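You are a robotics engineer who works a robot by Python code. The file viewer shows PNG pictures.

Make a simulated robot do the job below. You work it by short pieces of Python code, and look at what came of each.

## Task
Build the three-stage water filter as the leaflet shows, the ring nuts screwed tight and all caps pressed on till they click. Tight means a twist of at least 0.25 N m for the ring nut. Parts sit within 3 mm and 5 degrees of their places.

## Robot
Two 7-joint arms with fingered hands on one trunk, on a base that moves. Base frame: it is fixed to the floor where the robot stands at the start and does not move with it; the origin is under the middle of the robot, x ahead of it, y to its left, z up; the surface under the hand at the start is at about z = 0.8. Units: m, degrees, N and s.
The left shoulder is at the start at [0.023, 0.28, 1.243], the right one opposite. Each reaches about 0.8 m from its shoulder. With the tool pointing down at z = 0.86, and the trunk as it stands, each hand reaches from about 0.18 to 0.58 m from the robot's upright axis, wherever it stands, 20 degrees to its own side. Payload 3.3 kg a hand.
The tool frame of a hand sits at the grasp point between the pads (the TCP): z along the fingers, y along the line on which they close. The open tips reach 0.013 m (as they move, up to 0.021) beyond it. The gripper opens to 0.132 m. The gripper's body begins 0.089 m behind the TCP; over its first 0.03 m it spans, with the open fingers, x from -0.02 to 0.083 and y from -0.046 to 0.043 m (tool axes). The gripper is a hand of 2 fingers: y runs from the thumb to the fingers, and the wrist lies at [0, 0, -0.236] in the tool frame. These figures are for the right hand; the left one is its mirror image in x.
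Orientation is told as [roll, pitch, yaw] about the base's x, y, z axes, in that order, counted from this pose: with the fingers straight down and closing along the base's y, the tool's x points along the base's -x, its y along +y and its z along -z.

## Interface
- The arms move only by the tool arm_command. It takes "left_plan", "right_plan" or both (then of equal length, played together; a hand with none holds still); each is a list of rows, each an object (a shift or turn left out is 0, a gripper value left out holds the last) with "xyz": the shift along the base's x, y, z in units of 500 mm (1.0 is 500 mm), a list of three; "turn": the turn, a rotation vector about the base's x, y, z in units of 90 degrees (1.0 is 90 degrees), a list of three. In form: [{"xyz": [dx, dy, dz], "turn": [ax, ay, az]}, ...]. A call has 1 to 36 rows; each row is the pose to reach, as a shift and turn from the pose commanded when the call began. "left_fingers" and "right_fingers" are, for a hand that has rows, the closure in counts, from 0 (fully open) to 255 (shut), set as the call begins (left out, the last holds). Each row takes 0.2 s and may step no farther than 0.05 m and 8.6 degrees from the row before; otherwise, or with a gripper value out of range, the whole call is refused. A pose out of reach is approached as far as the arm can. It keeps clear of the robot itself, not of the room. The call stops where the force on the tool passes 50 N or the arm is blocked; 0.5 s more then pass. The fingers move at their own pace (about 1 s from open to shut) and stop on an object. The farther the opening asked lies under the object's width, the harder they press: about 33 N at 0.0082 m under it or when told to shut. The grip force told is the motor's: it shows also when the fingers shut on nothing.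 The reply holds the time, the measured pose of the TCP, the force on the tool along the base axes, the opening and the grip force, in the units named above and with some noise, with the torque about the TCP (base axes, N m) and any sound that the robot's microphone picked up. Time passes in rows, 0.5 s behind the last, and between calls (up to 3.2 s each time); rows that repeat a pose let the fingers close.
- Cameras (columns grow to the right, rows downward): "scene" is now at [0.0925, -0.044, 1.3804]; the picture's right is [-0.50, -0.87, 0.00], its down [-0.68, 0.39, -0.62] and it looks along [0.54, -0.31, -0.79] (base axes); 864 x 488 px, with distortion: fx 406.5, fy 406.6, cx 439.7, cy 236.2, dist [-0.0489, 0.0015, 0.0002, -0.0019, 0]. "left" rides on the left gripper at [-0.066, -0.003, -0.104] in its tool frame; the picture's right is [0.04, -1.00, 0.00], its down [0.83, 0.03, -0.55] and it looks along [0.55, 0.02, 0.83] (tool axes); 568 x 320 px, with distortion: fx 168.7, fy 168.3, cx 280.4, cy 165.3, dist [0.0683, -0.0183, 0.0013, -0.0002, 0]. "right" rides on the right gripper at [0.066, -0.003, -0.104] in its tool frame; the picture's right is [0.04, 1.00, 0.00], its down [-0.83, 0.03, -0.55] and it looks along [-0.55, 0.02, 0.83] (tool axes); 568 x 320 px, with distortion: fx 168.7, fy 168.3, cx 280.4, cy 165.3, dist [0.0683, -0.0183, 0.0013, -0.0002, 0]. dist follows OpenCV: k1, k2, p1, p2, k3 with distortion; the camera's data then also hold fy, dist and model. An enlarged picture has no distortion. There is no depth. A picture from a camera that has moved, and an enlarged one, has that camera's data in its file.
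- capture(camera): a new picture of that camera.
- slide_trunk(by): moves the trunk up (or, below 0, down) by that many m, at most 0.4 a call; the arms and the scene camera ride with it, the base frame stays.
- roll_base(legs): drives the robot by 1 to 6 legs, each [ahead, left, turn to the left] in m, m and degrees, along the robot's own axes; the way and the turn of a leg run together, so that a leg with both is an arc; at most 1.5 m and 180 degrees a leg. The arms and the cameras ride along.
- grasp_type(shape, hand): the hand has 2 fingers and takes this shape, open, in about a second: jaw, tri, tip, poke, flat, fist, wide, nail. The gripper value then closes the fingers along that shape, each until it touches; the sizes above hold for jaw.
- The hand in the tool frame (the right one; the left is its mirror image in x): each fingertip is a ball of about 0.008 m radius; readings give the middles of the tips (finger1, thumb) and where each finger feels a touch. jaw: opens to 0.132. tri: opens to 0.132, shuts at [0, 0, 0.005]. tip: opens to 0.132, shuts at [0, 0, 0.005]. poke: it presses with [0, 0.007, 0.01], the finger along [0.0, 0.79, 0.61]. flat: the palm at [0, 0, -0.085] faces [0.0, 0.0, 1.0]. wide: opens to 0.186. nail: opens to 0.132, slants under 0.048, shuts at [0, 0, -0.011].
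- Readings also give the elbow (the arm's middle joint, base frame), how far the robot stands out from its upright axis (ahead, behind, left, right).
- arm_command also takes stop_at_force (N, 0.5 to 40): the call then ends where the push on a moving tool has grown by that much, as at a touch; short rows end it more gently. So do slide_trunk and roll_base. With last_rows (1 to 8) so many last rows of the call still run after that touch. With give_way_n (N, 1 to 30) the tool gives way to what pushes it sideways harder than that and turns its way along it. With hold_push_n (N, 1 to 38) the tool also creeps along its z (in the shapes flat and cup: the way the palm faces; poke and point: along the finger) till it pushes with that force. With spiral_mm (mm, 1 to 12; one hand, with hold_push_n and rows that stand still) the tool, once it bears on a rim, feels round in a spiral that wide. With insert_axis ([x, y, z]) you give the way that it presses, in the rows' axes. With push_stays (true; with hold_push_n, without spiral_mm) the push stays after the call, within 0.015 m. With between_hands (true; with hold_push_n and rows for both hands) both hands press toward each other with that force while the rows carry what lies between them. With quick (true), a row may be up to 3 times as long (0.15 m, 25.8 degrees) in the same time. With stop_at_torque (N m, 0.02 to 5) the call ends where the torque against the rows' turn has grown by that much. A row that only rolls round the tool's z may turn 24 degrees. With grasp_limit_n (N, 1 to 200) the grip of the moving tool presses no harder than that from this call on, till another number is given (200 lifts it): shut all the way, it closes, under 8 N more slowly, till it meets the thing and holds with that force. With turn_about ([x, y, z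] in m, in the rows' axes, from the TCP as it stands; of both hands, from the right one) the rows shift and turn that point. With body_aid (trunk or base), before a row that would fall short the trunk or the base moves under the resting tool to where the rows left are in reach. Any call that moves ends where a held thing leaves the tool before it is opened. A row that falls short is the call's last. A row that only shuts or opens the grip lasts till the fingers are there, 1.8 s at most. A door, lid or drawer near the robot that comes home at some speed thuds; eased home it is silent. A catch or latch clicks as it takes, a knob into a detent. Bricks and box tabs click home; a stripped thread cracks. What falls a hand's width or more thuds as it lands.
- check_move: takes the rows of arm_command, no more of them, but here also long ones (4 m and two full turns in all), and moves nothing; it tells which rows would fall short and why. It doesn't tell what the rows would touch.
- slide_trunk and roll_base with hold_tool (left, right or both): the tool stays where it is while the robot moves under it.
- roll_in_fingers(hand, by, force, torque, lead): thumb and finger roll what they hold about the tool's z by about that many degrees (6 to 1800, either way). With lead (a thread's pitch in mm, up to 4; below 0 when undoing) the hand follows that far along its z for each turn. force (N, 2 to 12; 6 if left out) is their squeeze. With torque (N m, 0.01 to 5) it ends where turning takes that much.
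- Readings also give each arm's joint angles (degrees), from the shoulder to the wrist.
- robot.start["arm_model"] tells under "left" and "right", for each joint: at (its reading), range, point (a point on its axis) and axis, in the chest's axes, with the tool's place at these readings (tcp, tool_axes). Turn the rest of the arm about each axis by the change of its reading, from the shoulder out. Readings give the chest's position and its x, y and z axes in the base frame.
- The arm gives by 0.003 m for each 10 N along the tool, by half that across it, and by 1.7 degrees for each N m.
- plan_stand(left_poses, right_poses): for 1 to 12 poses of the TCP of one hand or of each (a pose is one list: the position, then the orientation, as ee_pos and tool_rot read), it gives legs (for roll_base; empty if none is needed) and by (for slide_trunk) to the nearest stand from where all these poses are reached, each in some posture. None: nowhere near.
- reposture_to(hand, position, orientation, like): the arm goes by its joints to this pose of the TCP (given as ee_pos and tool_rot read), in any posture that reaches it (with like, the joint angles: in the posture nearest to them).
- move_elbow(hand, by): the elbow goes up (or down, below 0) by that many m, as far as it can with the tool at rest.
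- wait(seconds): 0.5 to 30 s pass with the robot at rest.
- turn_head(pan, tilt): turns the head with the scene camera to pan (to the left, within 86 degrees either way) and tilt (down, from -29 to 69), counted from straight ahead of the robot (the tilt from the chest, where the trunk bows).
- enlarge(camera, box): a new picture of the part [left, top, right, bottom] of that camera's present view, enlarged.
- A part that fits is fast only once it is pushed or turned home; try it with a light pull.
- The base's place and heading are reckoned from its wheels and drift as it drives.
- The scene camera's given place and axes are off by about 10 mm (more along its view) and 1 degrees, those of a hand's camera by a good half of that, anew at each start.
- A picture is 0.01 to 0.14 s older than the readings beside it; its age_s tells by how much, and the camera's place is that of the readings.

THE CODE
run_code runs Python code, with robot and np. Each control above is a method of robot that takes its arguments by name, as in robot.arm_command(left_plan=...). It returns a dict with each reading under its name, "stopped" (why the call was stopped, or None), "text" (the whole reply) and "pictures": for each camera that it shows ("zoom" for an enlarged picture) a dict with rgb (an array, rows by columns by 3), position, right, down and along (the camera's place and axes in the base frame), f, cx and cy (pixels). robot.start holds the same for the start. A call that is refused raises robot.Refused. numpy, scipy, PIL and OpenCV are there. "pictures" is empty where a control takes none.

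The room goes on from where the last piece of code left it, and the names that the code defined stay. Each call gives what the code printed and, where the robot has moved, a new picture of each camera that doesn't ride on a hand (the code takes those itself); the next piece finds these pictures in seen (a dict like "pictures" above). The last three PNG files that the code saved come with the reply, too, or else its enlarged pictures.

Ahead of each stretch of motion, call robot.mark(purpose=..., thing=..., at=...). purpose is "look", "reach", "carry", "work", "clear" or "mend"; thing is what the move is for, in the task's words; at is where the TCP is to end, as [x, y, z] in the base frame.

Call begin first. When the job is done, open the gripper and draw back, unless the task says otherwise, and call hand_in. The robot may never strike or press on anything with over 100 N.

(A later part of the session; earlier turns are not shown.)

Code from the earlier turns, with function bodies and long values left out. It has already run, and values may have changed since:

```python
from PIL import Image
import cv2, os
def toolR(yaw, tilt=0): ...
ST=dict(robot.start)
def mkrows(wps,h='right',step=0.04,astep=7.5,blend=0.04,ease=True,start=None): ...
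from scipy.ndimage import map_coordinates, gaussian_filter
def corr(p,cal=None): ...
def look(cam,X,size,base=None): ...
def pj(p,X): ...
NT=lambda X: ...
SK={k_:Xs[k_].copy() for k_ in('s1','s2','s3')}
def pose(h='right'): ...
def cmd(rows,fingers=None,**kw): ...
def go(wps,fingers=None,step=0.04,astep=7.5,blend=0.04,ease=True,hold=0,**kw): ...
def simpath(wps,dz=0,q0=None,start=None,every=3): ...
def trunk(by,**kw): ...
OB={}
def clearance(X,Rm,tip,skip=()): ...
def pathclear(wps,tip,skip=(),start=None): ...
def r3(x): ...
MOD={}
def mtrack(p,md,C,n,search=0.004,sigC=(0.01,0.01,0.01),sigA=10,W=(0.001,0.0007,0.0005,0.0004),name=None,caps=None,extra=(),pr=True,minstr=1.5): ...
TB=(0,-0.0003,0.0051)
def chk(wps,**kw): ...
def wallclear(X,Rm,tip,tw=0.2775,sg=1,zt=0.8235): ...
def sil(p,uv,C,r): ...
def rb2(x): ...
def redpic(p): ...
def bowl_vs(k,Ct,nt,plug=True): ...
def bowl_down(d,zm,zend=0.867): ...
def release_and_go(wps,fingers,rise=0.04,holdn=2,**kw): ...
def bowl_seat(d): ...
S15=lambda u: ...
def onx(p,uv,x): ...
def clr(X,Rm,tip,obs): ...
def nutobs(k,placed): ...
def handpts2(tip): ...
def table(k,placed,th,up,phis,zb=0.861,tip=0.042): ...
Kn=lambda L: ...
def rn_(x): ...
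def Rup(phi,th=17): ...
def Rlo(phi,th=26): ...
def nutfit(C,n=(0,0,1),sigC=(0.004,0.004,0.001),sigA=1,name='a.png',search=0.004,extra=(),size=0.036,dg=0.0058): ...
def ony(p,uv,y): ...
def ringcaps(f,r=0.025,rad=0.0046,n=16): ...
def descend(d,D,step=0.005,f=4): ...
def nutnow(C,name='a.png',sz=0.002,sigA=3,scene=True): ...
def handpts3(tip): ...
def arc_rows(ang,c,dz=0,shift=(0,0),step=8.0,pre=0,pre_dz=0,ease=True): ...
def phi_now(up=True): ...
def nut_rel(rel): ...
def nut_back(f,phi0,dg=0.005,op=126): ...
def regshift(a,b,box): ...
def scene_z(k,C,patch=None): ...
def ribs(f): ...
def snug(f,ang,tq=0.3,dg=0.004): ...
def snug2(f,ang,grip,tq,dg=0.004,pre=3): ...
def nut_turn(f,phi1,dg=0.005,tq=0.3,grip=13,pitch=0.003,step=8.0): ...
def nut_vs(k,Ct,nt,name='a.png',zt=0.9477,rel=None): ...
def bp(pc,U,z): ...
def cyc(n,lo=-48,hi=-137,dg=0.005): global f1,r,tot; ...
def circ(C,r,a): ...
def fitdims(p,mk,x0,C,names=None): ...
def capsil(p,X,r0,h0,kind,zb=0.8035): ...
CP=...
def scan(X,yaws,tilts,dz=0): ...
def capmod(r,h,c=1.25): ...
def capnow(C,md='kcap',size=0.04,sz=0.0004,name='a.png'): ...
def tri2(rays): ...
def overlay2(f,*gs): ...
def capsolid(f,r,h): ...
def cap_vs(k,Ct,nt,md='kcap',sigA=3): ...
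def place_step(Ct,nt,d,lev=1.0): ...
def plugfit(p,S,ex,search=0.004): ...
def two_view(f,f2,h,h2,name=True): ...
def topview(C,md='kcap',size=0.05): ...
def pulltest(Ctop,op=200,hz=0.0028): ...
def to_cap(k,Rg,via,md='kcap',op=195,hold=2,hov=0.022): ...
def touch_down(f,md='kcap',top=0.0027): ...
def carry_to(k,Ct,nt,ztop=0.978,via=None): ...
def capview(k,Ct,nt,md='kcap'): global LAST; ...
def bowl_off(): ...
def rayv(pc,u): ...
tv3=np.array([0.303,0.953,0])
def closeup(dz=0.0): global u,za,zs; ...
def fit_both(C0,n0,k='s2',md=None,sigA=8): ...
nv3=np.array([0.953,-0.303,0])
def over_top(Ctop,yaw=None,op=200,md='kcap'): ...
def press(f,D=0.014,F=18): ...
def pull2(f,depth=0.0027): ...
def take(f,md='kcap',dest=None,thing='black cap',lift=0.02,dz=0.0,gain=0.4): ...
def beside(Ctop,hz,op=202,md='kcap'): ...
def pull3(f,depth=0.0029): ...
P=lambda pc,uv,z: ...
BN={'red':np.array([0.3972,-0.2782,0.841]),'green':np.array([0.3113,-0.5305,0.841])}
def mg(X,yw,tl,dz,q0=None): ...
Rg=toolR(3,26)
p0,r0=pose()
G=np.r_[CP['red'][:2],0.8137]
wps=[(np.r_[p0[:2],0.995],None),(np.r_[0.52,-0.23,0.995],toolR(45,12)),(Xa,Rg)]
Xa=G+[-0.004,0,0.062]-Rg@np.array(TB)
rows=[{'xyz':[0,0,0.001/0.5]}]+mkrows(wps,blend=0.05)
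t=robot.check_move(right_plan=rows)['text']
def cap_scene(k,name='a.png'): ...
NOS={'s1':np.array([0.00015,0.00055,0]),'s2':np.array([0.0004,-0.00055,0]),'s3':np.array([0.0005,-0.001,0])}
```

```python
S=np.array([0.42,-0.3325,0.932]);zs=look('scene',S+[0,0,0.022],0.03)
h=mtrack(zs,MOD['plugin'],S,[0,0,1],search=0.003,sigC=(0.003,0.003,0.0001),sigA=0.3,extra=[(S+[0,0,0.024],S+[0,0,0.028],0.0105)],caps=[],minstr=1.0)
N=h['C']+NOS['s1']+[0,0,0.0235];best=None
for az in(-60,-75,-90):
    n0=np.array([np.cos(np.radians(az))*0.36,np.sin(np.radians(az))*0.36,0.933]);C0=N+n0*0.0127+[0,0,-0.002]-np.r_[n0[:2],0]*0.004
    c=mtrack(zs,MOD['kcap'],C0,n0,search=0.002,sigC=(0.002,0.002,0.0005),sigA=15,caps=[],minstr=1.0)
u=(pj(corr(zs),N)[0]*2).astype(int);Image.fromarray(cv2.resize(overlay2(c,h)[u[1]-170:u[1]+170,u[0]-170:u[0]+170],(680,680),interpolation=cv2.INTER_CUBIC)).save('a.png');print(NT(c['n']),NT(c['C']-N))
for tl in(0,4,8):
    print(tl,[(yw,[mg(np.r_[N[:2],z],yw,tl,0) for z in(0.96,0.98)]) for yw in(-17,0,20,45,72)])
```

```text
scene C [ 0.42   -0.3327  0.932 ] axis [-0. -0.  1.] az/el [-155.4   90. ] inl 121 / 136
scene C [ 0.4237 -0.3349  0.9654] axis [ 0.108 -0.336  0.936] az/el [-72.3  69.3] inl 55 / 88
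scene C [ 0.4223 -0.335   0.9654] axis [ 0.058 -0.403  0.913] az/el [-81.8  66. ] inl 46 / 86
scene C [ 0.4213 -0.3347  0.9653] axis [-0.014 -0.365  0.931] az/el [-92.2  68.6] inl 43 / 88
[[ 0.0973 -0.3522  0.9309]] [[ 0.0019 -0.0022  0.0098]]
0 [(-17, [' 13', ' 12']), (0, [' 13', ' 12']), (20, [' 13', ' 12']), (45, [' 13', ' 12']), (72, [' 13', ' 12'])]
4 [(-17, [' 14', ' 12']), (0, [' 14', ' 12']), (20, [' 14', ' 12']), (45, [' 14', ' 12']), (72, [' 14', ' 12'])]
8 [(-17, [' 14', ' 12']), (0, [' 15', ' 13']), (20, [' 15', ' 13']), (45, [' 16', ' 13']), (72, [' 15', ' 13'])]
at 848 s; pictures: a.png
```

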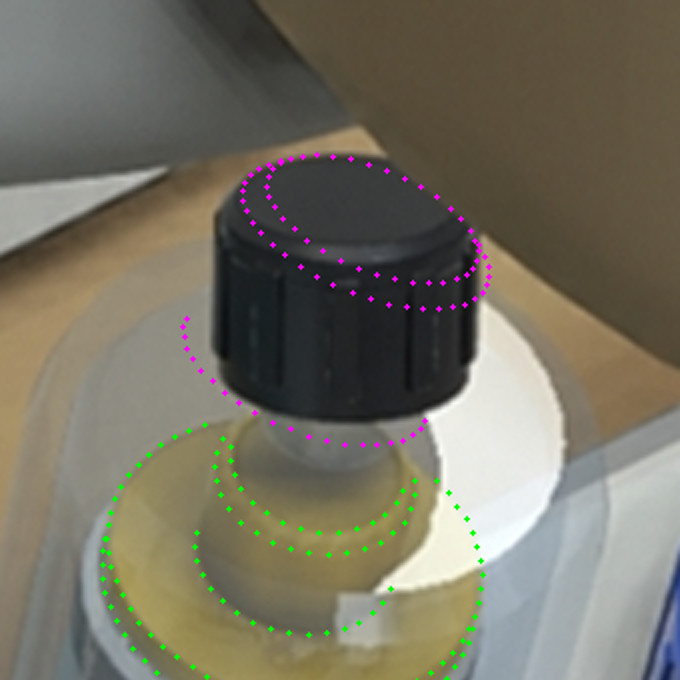

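```python
for az in(-60,-30,-45):
    n0=np.array([np.cos(np.radians(az))*0.38,np.sin(np.radians(az))*0.38,0.925]);C0=N+n0*0.0127+[0,0,-0.002]-np.r_[n0[:2],0]*0.003
    c=mtrack(zs,MOD['kcap'],C0,n0,search=0.002,sigC=(0.002,0.002,0.0005),sigA=15,caps=[],minstr=1.0)
Image.fromarray(cv2.resize(overlay2(c,h)[u[1]-170:u[1]+170,u[0]-170:u[0]+170],(680,680),interpolation=cv2.INTER_CUBIC)).save('a.png');print(NT(c['n']),NT(c['C']-N))
```

```text
scene C [ 0.4241 -0.3347  0.9653] axis [ 0.262 -0.373  0.89 ] az/el [-54.9  62.9] inl 56 / 87
scene C [ 0.4238 -0.3342  0.9653] axis [ 0.319 -0.188  0.929] az/el [-30.5  68.3] inl 51 / 88
scene C [ 0.4238 -0.3353  0.9653] axis [ 0.336 -0.299  0.893] az/el [-41.6  63.3] inl 64 / 87
[[ 0.4111 -0.1827  0.8931]] [[ 0.0044 -0.0019  0.0098]]
at 848 s; pictures: a.png
```

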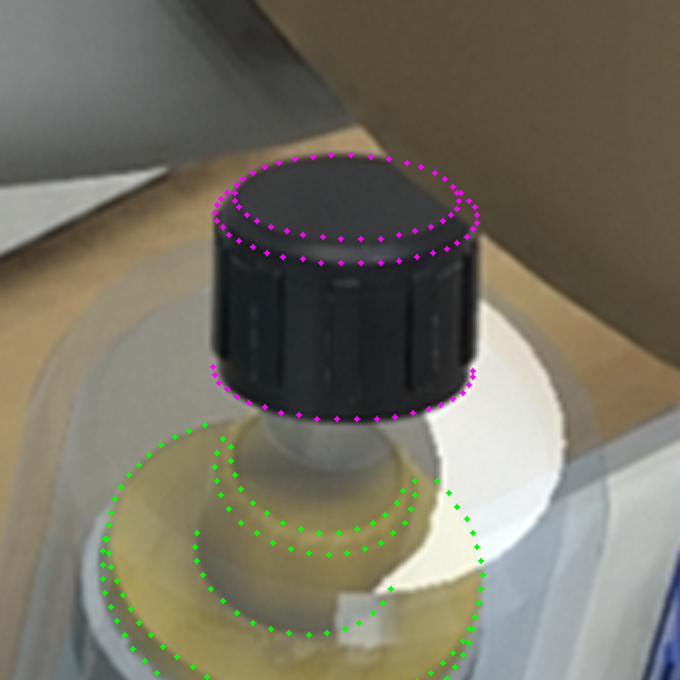

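```python
robot.mark(purpose='mend',thing='black cap',at=[0.42,-0.3325,0.966])
OB['s1'][2]=0.970;Rg=toolR(52,3);p0,r0=pose();N1=np.array([0.4198,-0.3325,0.9555])
Xh=N1+[0,0,0.024]-Rg@np.array(TB)
wps=[(p0+[-0.02,-0.012,0.06],None),(np.r_[0.52,-0.24,0.998],toolR(38,12)),(np.r_[Xh[:2],0.998],Rg),(Xh,Rg)]
print(chk(wps),pathclear(wps[:-1],0.025));simpath(wps,every=5)
r=go(wps,blend=0.05);print(r.get('heard'))
NO=NOS['s1'];closeup(-0.015);T,n,N=fit_both(c['C'],c['n'],k='s1',sigA=10)
```

```text
every row is in reach (0.0144, 's1')
0 [ 0.71  -0.114  0.862] [ 65  12 -79  50 -50 -28   7] 0.0 m 34 shelf 0.281
5 [ 0.587 -0.195  0.963] [  97   40 -112   97  -55   -4   20] 0.0 m 29 shelf 0.182
10 [ 0.446 -0.308  0.998] [ 115   63 -124  111  -70    7  -13] 0.0 m 14 shelf 0.185
12 [ 0.419 -0.333  0.985] [ 114   67 -125  111  -72    5  -21] 0.0 m 12 shelf 0.199
t 852.0  | ee_pos=[0.4183, -0.3332, 0.9827] tool_rot=[0.2, -2.9, 51.8] wrist_force=[0.1, 0.4, 0.7] wrist_torque=[-0.03, -0.03, -0.02] finger_gap=0.0352 finger_force=0.1 fingertips=[[0.0, 0.0251, 0.0051], [-0.0002, -0.0263, 0.0053]] joint angles=[108.8, 68.4, -117.5, 111.4, -75.4, 3.7, -20.9]
None
[ 0.4194 -0.3316  0.932 ] [ 0.0007 -0.001  -0.    ]
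right C [ 0.4235 -0.3348  0.9653] axis [ 0.358 -0.272  0.893] az/el [-37.2  63.3] inl 76 / 99
scene C [ 0.424  -0.3355  0.9651] axis [ 0.319 -0.303  0.898] az/el [-43.6  63.9] inl 65 / 79
target from cap top [ -4.2   3.1 -32.9] miss [0.1, 0.2] cap in tool [ 0.7 -5.4 18.7]
axis n,t [[ 0.41  -0.172  0.896]] mouth from nipple top [[-0.2 -0.  -2. ]] ball mid [[ 0.6 -0.5 22.9]] top [[ 5.  -2.2  9.4]]
at 852 s; pictures: scene, a.png, b.png
```

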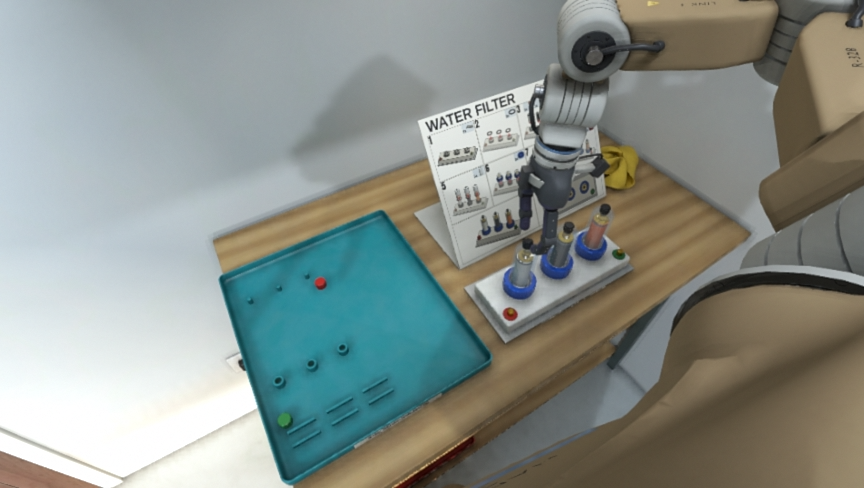

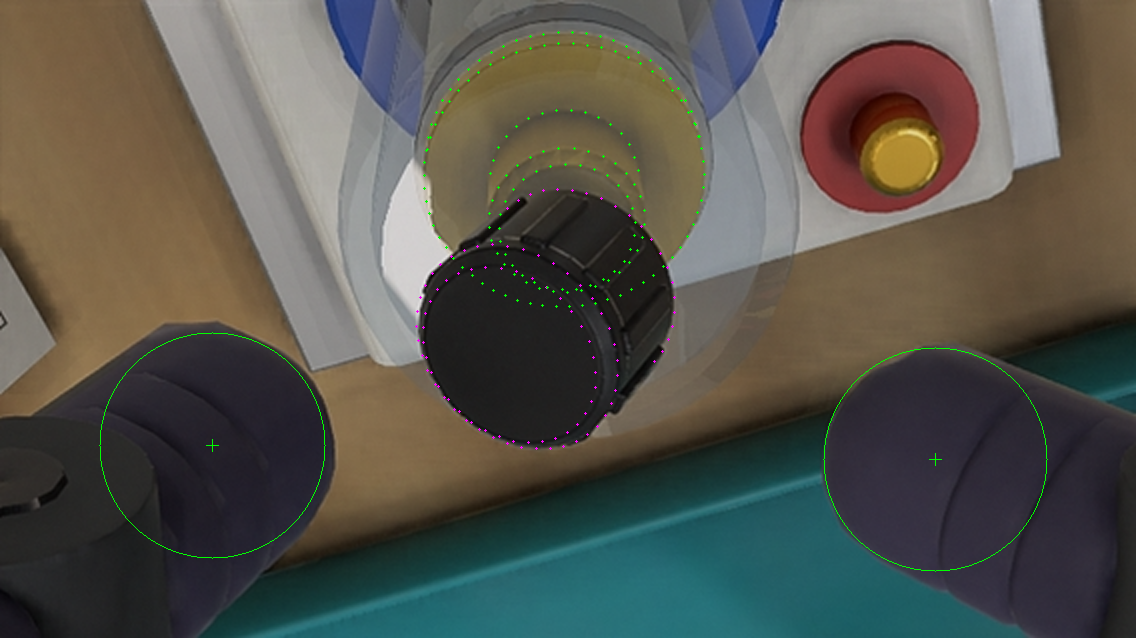

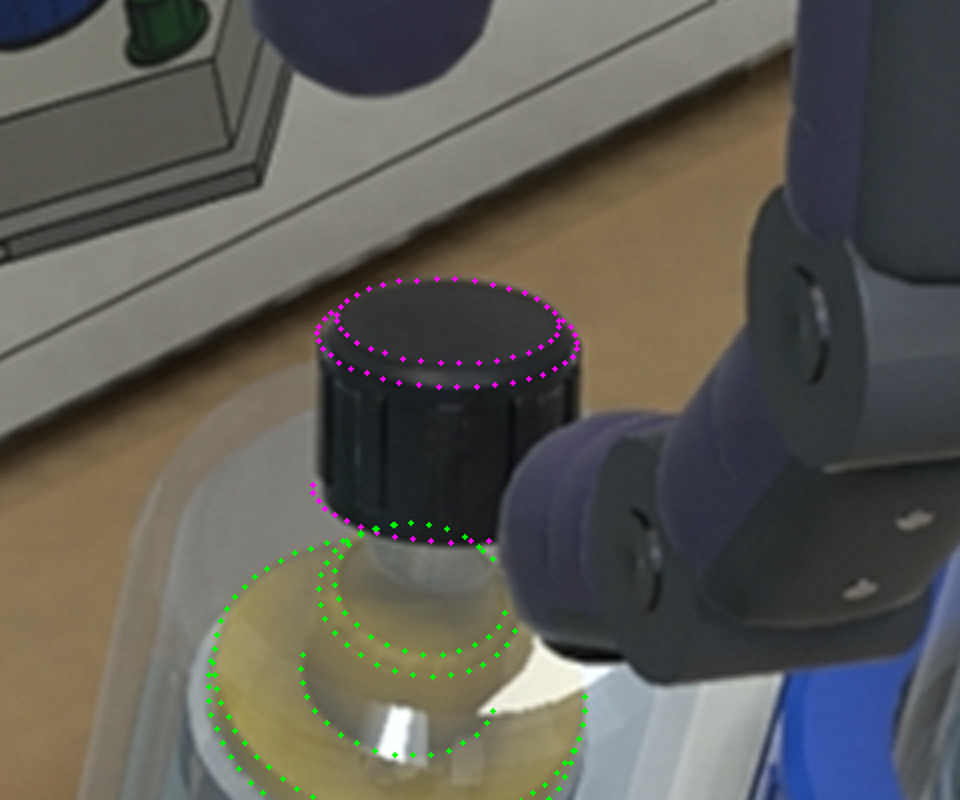

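```python
Image.fromarray(np.hstack([cap_scene('s2',None),cap_scene('s3',None)])).save('c.png')
r=descend(-nv3*0.0003+tv3*0.0003,0.0175,0.005,f=4)
r=cmd([{'xyz':[0,0,0]}]*5,255,grasp_limit_n=4);print(r.get('heard'))
closeup();T,n,N=fit_both(N+[0,0,0.0085],np.array([0,0,1.]),k='s1',sigA=10)
```

```text
s2 cap from plug [ 0.5 -0.5 28.2] axis [ 0.011 -0.027  1.   ]
s3 cap from plug [ 0.5 -1.  29. ] axis [ 0.008 -0.046  0.999]
t 853.3  | ee_pos=[0.4195, -0.3323, 0.9669] tool_rot=[0.2, -2.9, 51.8] wrist_force=[-0.8, 1.0, -1.1] wrist_torque=[0.0, -0.01, -0.01] finger_gap=0.0352 finger_force=0.0 fingertips=[[0.0, 0.0251, 0.0051], [-0.0002, -0.0263, 0.0053]] joint angles=[106.1, 68.1, -118.0, 110.8, -72.8, 1.9, -21.3]
t 855.5  | ee_pos=[0.4196, -0.3324, 0.9669] tool_rot=[0.2, -2.9, 51.8] wrist_force=[1.1, -0.2, 1.5] mean force=[0.58, -0.23, 0.41] wrist_torque=[0.0, -0.02, -0.03] finger_gap=0.0126 finger_force=4.4 fingertips=[[-0.0002, 0.014, 0.0055], [-0.0004, -0.0154, 0.0049]] touch=[[-0.0002, 0.0078, 0.0064], [0.0006, -0.0075, 0.0044]] joint angles=[106.1, 68.1, -118.0, 110.9, -72.8, 1.9, -21.3]
None
[ 0.4187 -0.3344  0.932 ] [ 0.0014  0.0017 -0.    ]
right C [ 0.4182 -0.3331  0.961 ] axis [-0.066  0.06   0.996] az/el [137.7  84.9] inl 58 / 81
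scene C [ 0.4197 -0.3323  0.9617] axis [-0.017  0.048  0.999] az/el [109.7  87.1] inl 49 / 64
target from cap top [  0.8  -0.8 -30.1] miss [0.09, 0.18] cap in tool [ 1.4 -0.1  3.7]
axis n,t [[-0.056  0.039  0.998]] mouth from nipple top [[-0.2 -0.5 -6. ]] ball mid [[0.2 1.4 5.2]] top [[-1.  -0.   6.6]]
at 856 s; pictures: scene, c.png, a.png, b.png
```

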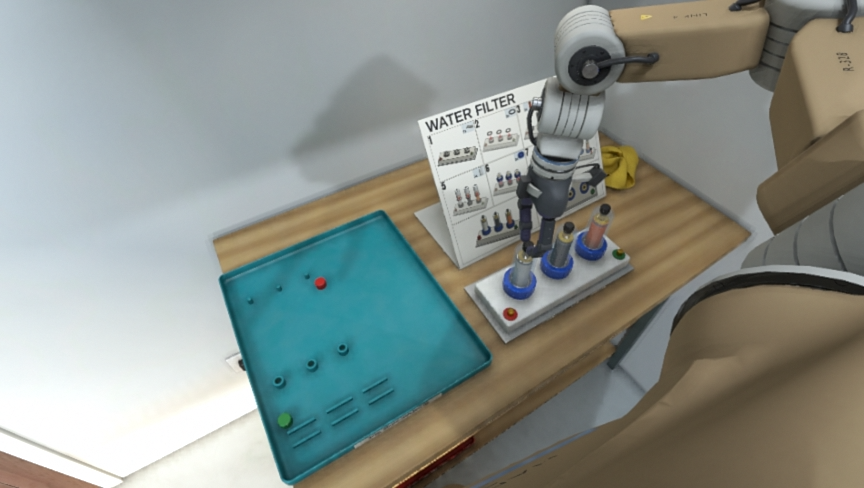

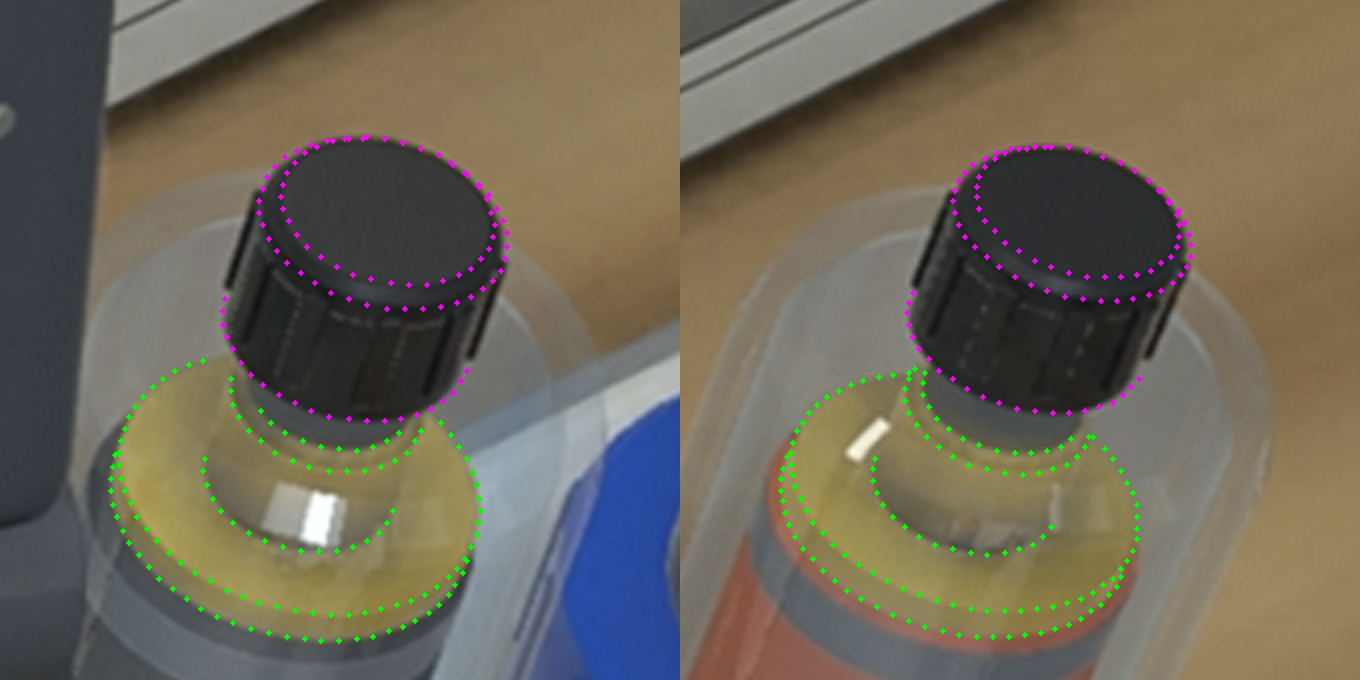

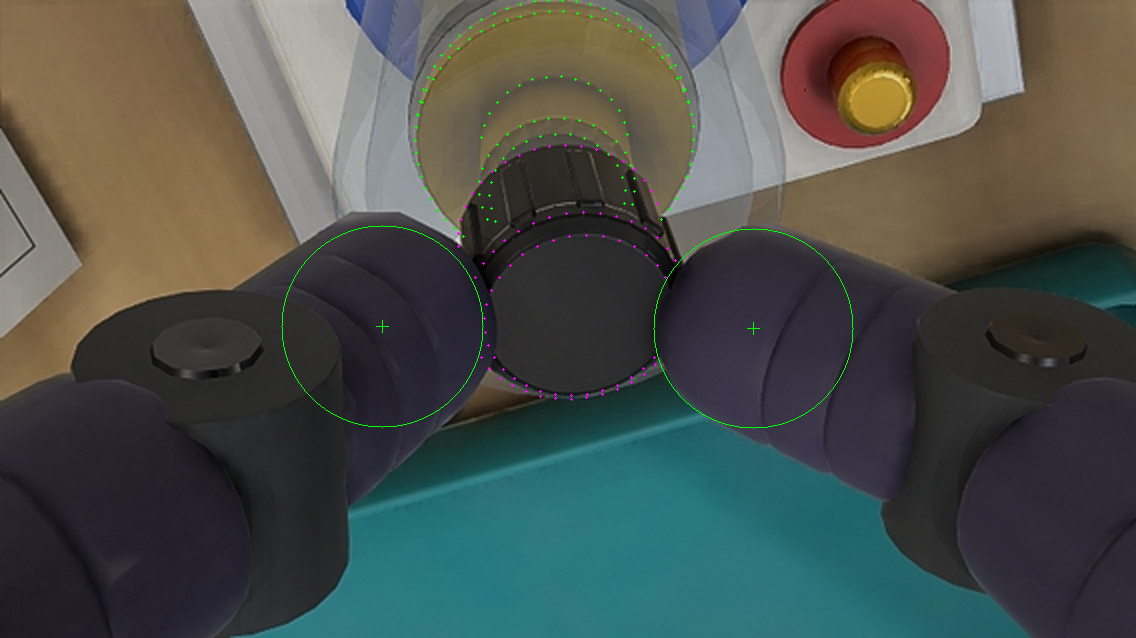

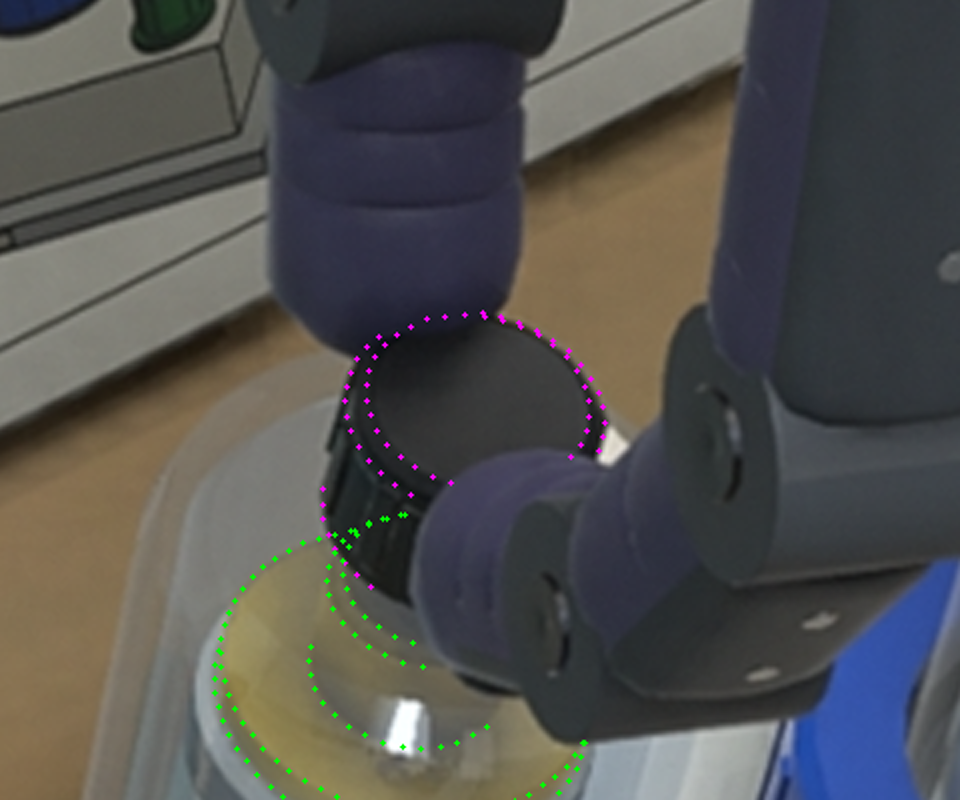

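```python
robot.mark(purpose='work',thing='black cap',at=[0.4197,-0.333,0.974])
f=over_top(np.array([0.4195,-0.333,0.962]),op=196);print(ST.get('heard'))
```

```text
t 857.6  | ee_pos=[0.4195, -0.3329, 0.9807] tool_rot=[-0.1, -0.2, 51.9] wrist_force=[-0.4, 0.3, 0.6] wrist_torque=[-0.01, 0.05, -0.02] finger_gap=0.0301 finger_force=0.0 fingertips=[[-0.0001, 0.023, 0.0044], [-0.0007, -0.0244, 0.0046]] joint angles=[108.0, 66.0, -117.2, 111.7, -76.9, 2.5, -18.5]
right C [ 0.4186 -0.3333  0.9612] axis [-0.005  0.019  1.   ] az/el [103.5  88.9] inl 83 / 98
cap top from TCP [  0.4  -0.1 -19.9]
None
at 858 s; pictures: scene, a.png, b.png
```

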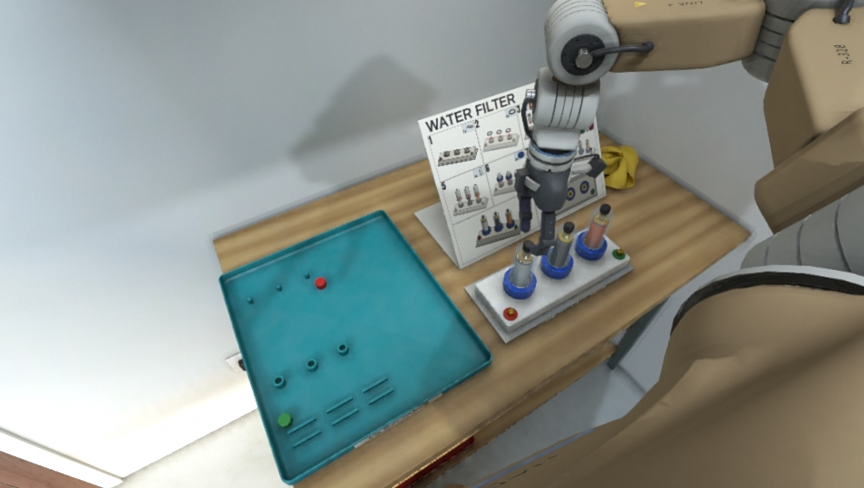

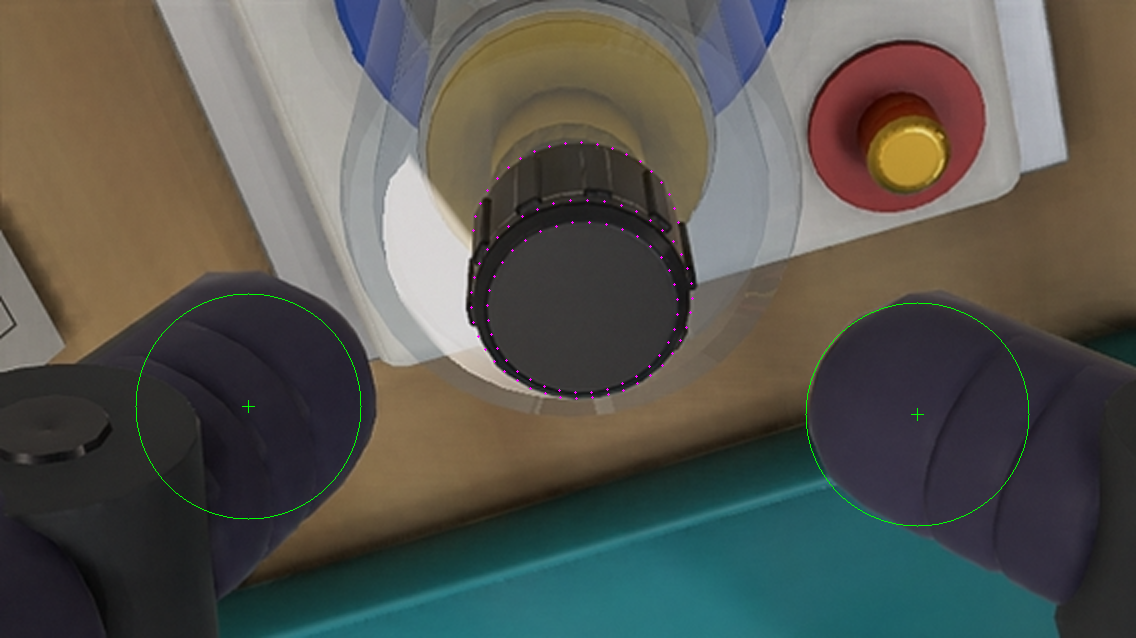

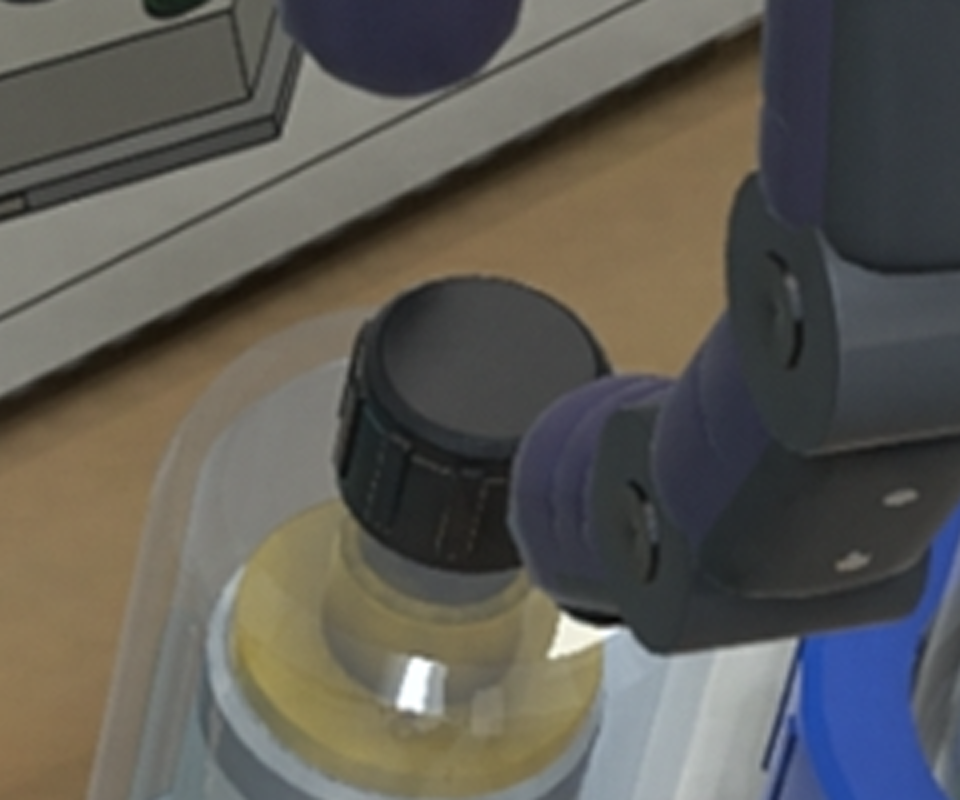

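```python
Cc=f['C'].copy();r=press(f,0.018);print(r.get('heard'))
robot.mark(purpose='clear',thing='black cap',at=[0.419,-0.333,0.995])
r=go([(pose()[0]+[0,0,0.024],None)],step=0.012);print(r.get('heard'))
f=topview(Cc-[0,0,0.0012]);cap_scene('s1','c.png')
```

```text
t 861.1 STOP:stopped in row 10 (right hand): the force on the tool changed by as much as was asked; the commanded pose now  | ee_pos=[0.4184, -0.3298, 0.9752] tool_rot=[-0.1, -0.2, 51.9] wrist_force=[0.5, -0.1, 4.0] wrist_torque=[0.01, 0.0, 0.0] finger_gap=0.0 finger_force=33.2 fingertips=[[0.0002, 0.006, 0.0036], [0.0005, -0.0031, 0.0028]] joint angles=[106.6, 65.7, -117.0, 111.3, -76.1, 1.8, -18.6]
   extra {'heard': 'snap'}
snap
t 862.8  | ee_pos=[0.4181, -0.3306, 0.9968] tool_rot=[-0.1, -0.2, 51.9] wrist_force=[0.4, 0.2, -0.2] wrist_torque=[0.01, 0.0, 0.0] finger_gap=0.0 finger_force=32.9 fingertips=[[0.0002, 0.006, 0.0036], [0.0005, -0.0031, 0.0028]] joint angles=[113.7, 65.7, -120.0, 113.1, -78.1, 5.3, -17.4]
None
right C [ 0.4185 -0.3331  0.9596] axis [-0.003  0.015  1.   ] az/el [101.8  89.1] inl 59 / 82
cap top from TCP [  1.3  -1.3 -36.2]
s1 cap from plug [ 0.1  0.5 29.3] axis [ 0.023 -0.005  1.   ]
at 863 s; pictures: scene, a.png, b.png, c.png
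```

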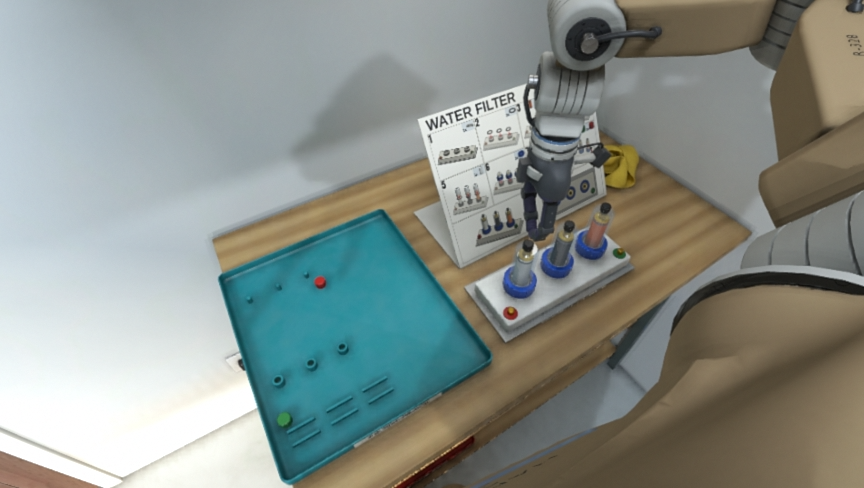

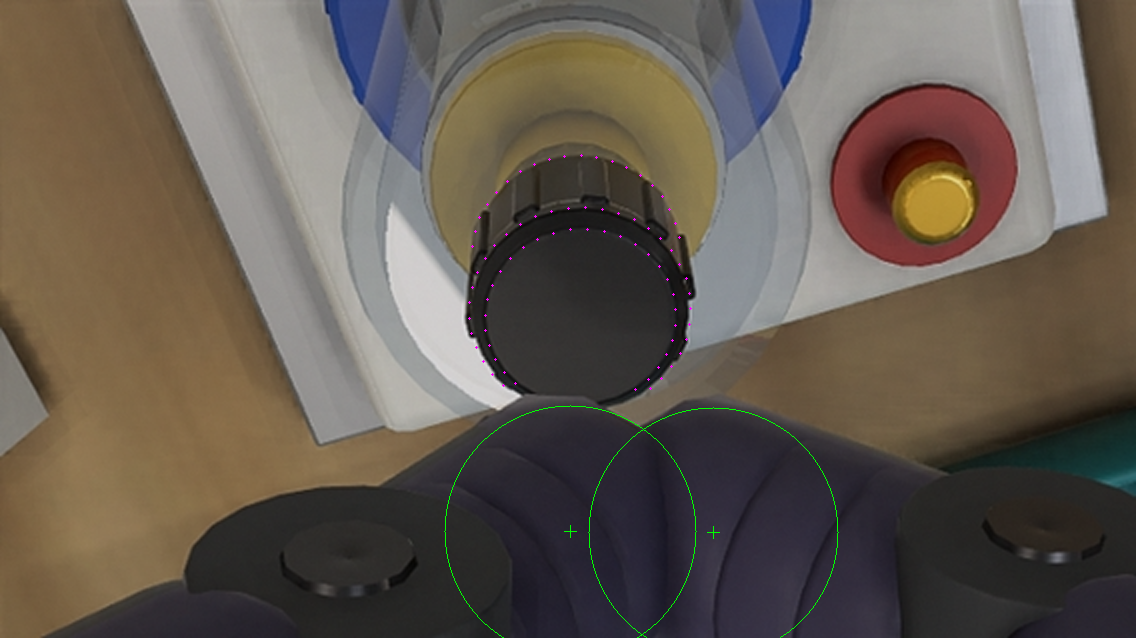

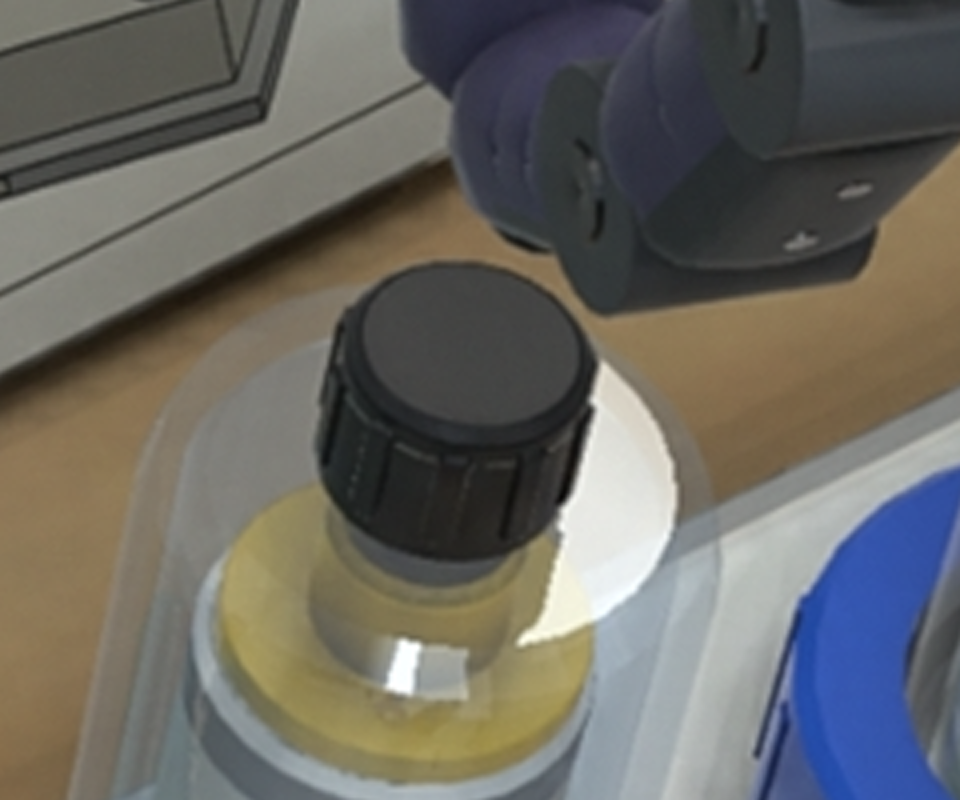

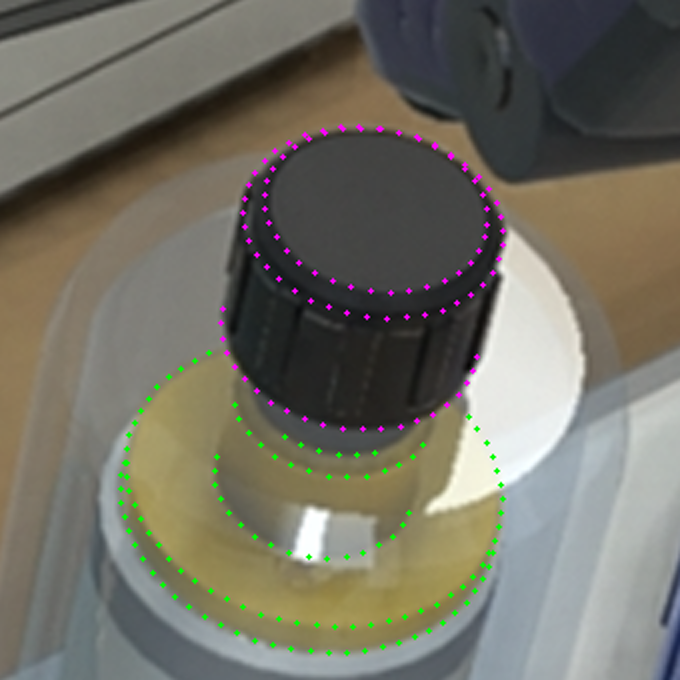

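```python
OB['s1'][2]=0.961;Rg=toolR(3,26);CP['red']=np.array([0.7222,-0.1082,0.818]);G=np.r_[CP['red'][:2],0.8137];p0,r0=pose()
robot.mark(purpose='reach',thing='red cap',at=(G-Rg@np.array(TB)).tolist())
Xh=G+[0,0,0.022]-Rg@np.array(TB)
wps=[(np.r_[0.52,-0.24,0.997],toolR(35,10)),(Xh+[-0.008,-0.004,0.045],Rg),(Xh,Rg)]
print(chk(wps),pathclear(wps,0.025,skip=('red',)));simpath(wps,every=5)
r=go(wps,fingers=189,blend=0.05,grasp_limit_n=200);print(r.get('heard'))
f=capnow(CP['red'],'ccap',size=0.05,sz=0.0005)
```

```text
every row is in reach (0.0236, 's1')
0 [ 0.432 -0.318  0.998] [ 118   61 -127  112  -72    7  -13] 0.0 m 12 shelf 0.185
5 [ 0.571 -0.206  0.967] [ 100   41 -115   98  -58    0   19] 0.0 m 27 shelf 0.176
10 [ 0.708 -0.115  0.884] [  76   14 -100   58  -49  -17   26] 0.0 m 35 shelf 0.247
12 [ 0.72  -0.108  0.84 ] [ 68   6 -92  40 -44 -17  11] 0.0 m 29 shelf 0.286
t 865.9  | ee_pos=[0.7218, -0.1064, 0.8402] tool_rot=[0.1, -25.8, 3.0] wrist_force=[0.2, -0.6, 1.2] wrist_torque=[0.0, -0.02, 0.0] finger_gap=0.0344 finger_force=0.0 fingertips=[[-0.001, 0.0253, 0.005], [-0.0002, -0.0247, 0.0036]] joint angles=[74.0, 5.3, -110.5, 44.0, -40.0, -8.7, 27.7]
None
right C [ 0.723  -0.1091  0.8182] axis [ 0. -0.  1.] az/el [-46.3  90. ] inl 67 / 109
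cap top from ball centre [ -0.2  -2.3 -17.5] across/along closing [-0.4 -2.2]
at 866 s; pictures: scene, a.png
```

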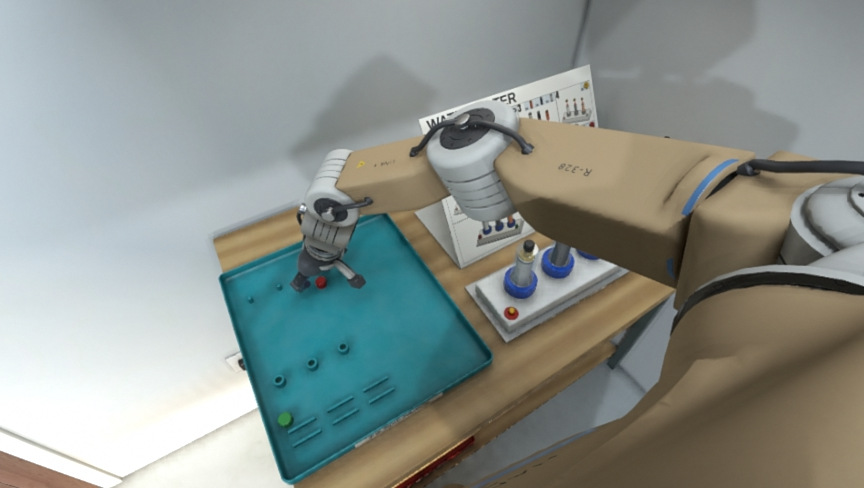

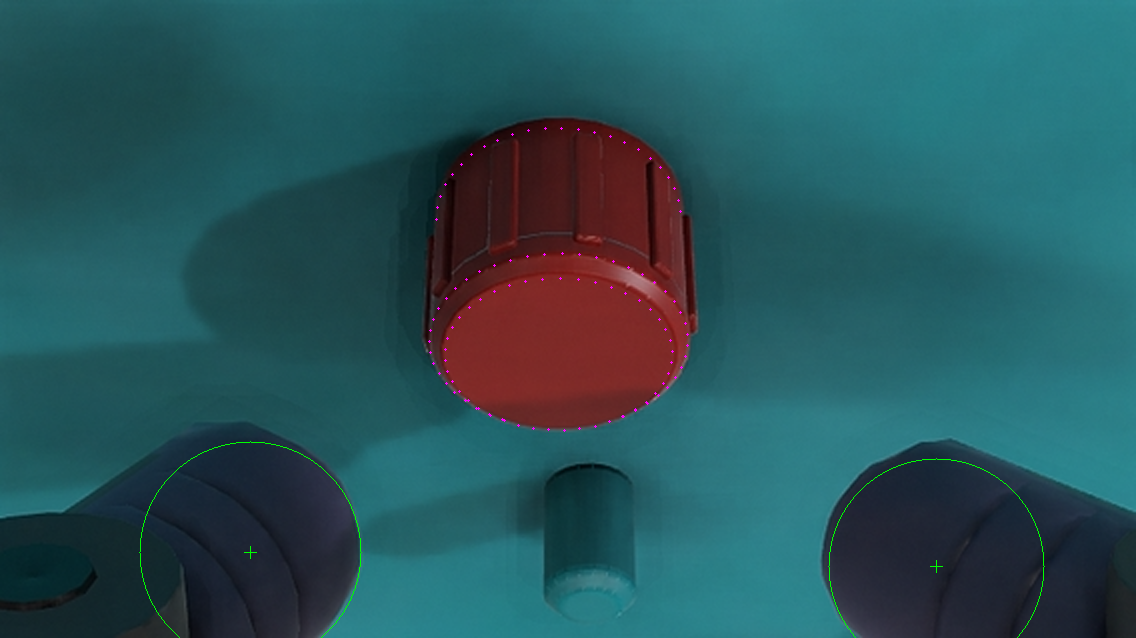

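```python
MOD['ccap']=capmod(10.15,15.0);f=capnow(np.r_[f['C'][:2],0.8187],'ccap',size=0.05,sz=0.0006,name='b.png')
f['rel'][:2]*=0.8
f=touch_down(f,'ccap',top=0.0045)
```

```text
right C [ 0.7218 -0.1091  0.819 ] axis [-0. -0.  1.] az/el [-98.2  90. ] inl 80 / 109
cap top from ball centre [ -1.5  -2.3 -16.6] across/along closing [-1.6 -2.2]
t 867.7 STOP:stopped in row 6 (right hand): the force on the tool changed by as much as was asked; the commanded pose now l | ee_pos=[0.7196, -0.1092, 0.8187] tool_rot=[-0.2, -25.9, 3.1] wrist_force=[-0.1, -0.4, -0.2] wrist_torque=[0.02, 0.02, -0.01] finger_gap=0.0354 finger_force=0.1 fingertips=[[-0.001, 0.0253, 0.005], [-0.0002, -0.0247, 0.0036]] touch=[[0.0044, 0.0249, 0.0145], None] joint angles=[71.0, 3.5, -111.4, 38.7, -37.3, -7.3, 25.5]
right C [ 0.7221 -0.1069  0.8196] axis [ 0. -0.  1.] az/el [-24.8  90. ] inl 76 / 103
cap top from ball centre [-0.2  0.9  4.5] across/along closing [-0.2  0.9]
at 868 s; pictures: scene, b.png, a.png
```

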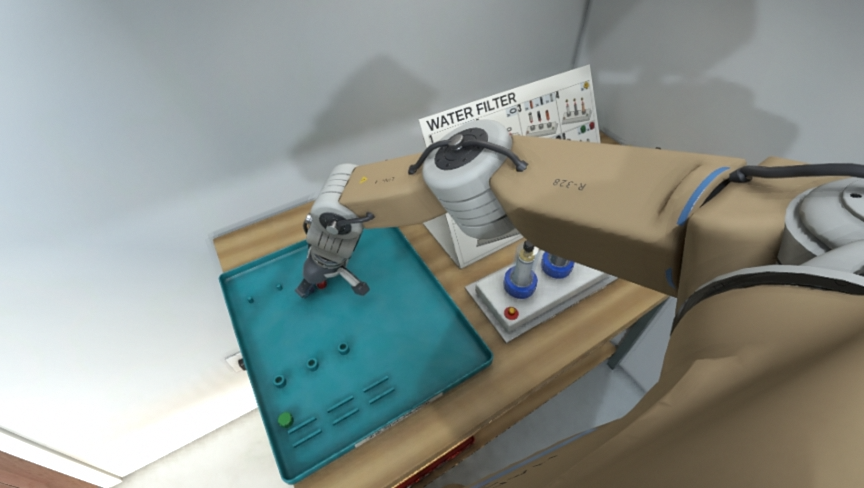

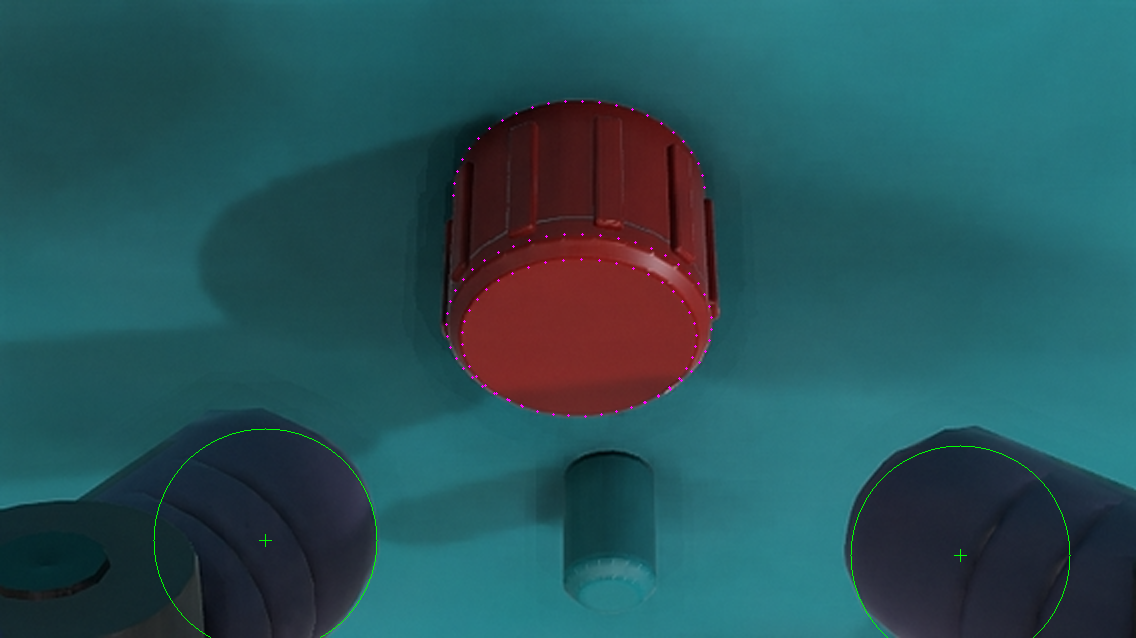

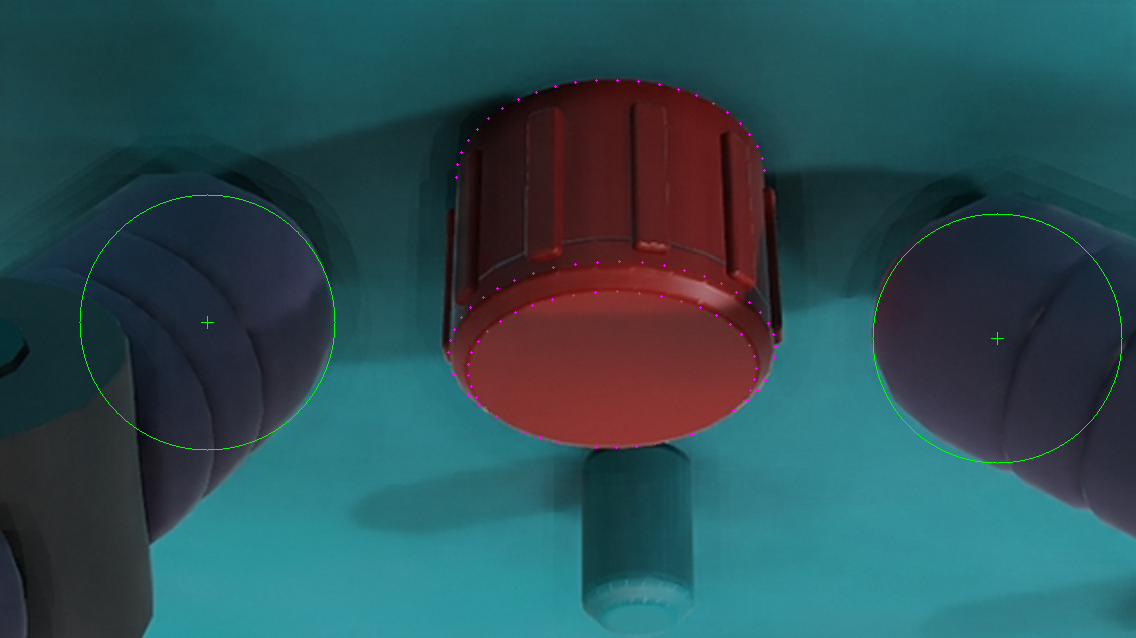

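```python
Ct0=f['Ct'].copy()
g,fh=take(f,'ccap',dest=[0.396,-0.277,0.858],thing='red cap',dz=0.0);print(Ct0,g['Ct'],g['nt'])
```

```text
t 869.5  | ee_pos=[0.7192, -0.109, 0.8184] tool_rot=[-0.4, -26.0, 3.1] wrist_force=[0.5, 0.1, 1.8] mean force=[0.33, 0.12, 1.85] wrist_torque=[-0.01, 0.0, -0.02] finger_gap=0.0173 finger_force=2.7 fingertips=[[0.0, 0.0162, 0.0052], [-0.0002, -0.0159, 0.0043]] touch=[[0.0013, 0.0109, 0.0058], [0.0004, -0.0116, 0.0058]] joint angles=[70.9, 3.4, -111.5, 38.6, -37.3, -7.4, 25.5]
right C [ 0.7218 -0.1074  0.8202] axis [-0.    -0.001  1.   ] az/el [-98.7  89.9] inl 57 / 76
cap top from ball centre [-0.1  0.2  5.4] across/along closing [-0.1  0.2]
t 871.3  | ee_pos=[0.7176, -0.1102, 0.8382] tool_rot=[-0.3, -26.0, 3.0] wrist_force=[-0.3, -0.1, 0.5] wrist_torque=[0.05, 0.0, 0.01] finger_gap=0.0173 finger_force=3.1 fingertips=[[0.0, 0.0162, 0.0052], [-0.0002, -0.0159, 0.0043]] touch=[[0.0004, 0.0098, 0.0042], [-0.0013, -0.0105, 0.0041]] joint angles=[73.9, 6.9, -109.8, 46.4, -40.1, -10.4, 27.4]
right C [ 0.7193 -0.11    0.8396] axis [ 0.002 -0.002  1.   ] az/el [-57.9  89.8] inl 63 / 76
in tool [-2.4 -0.1  0.6] [-0.438 -0.006 -0.899]
[-0.0018  0.0006  0.001 ] [-0.0023 -0.0001  0.0002] [-0.4386 -0.0076 -0.8987]
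at 871 s; pictures: scene, b.png, a.png
```

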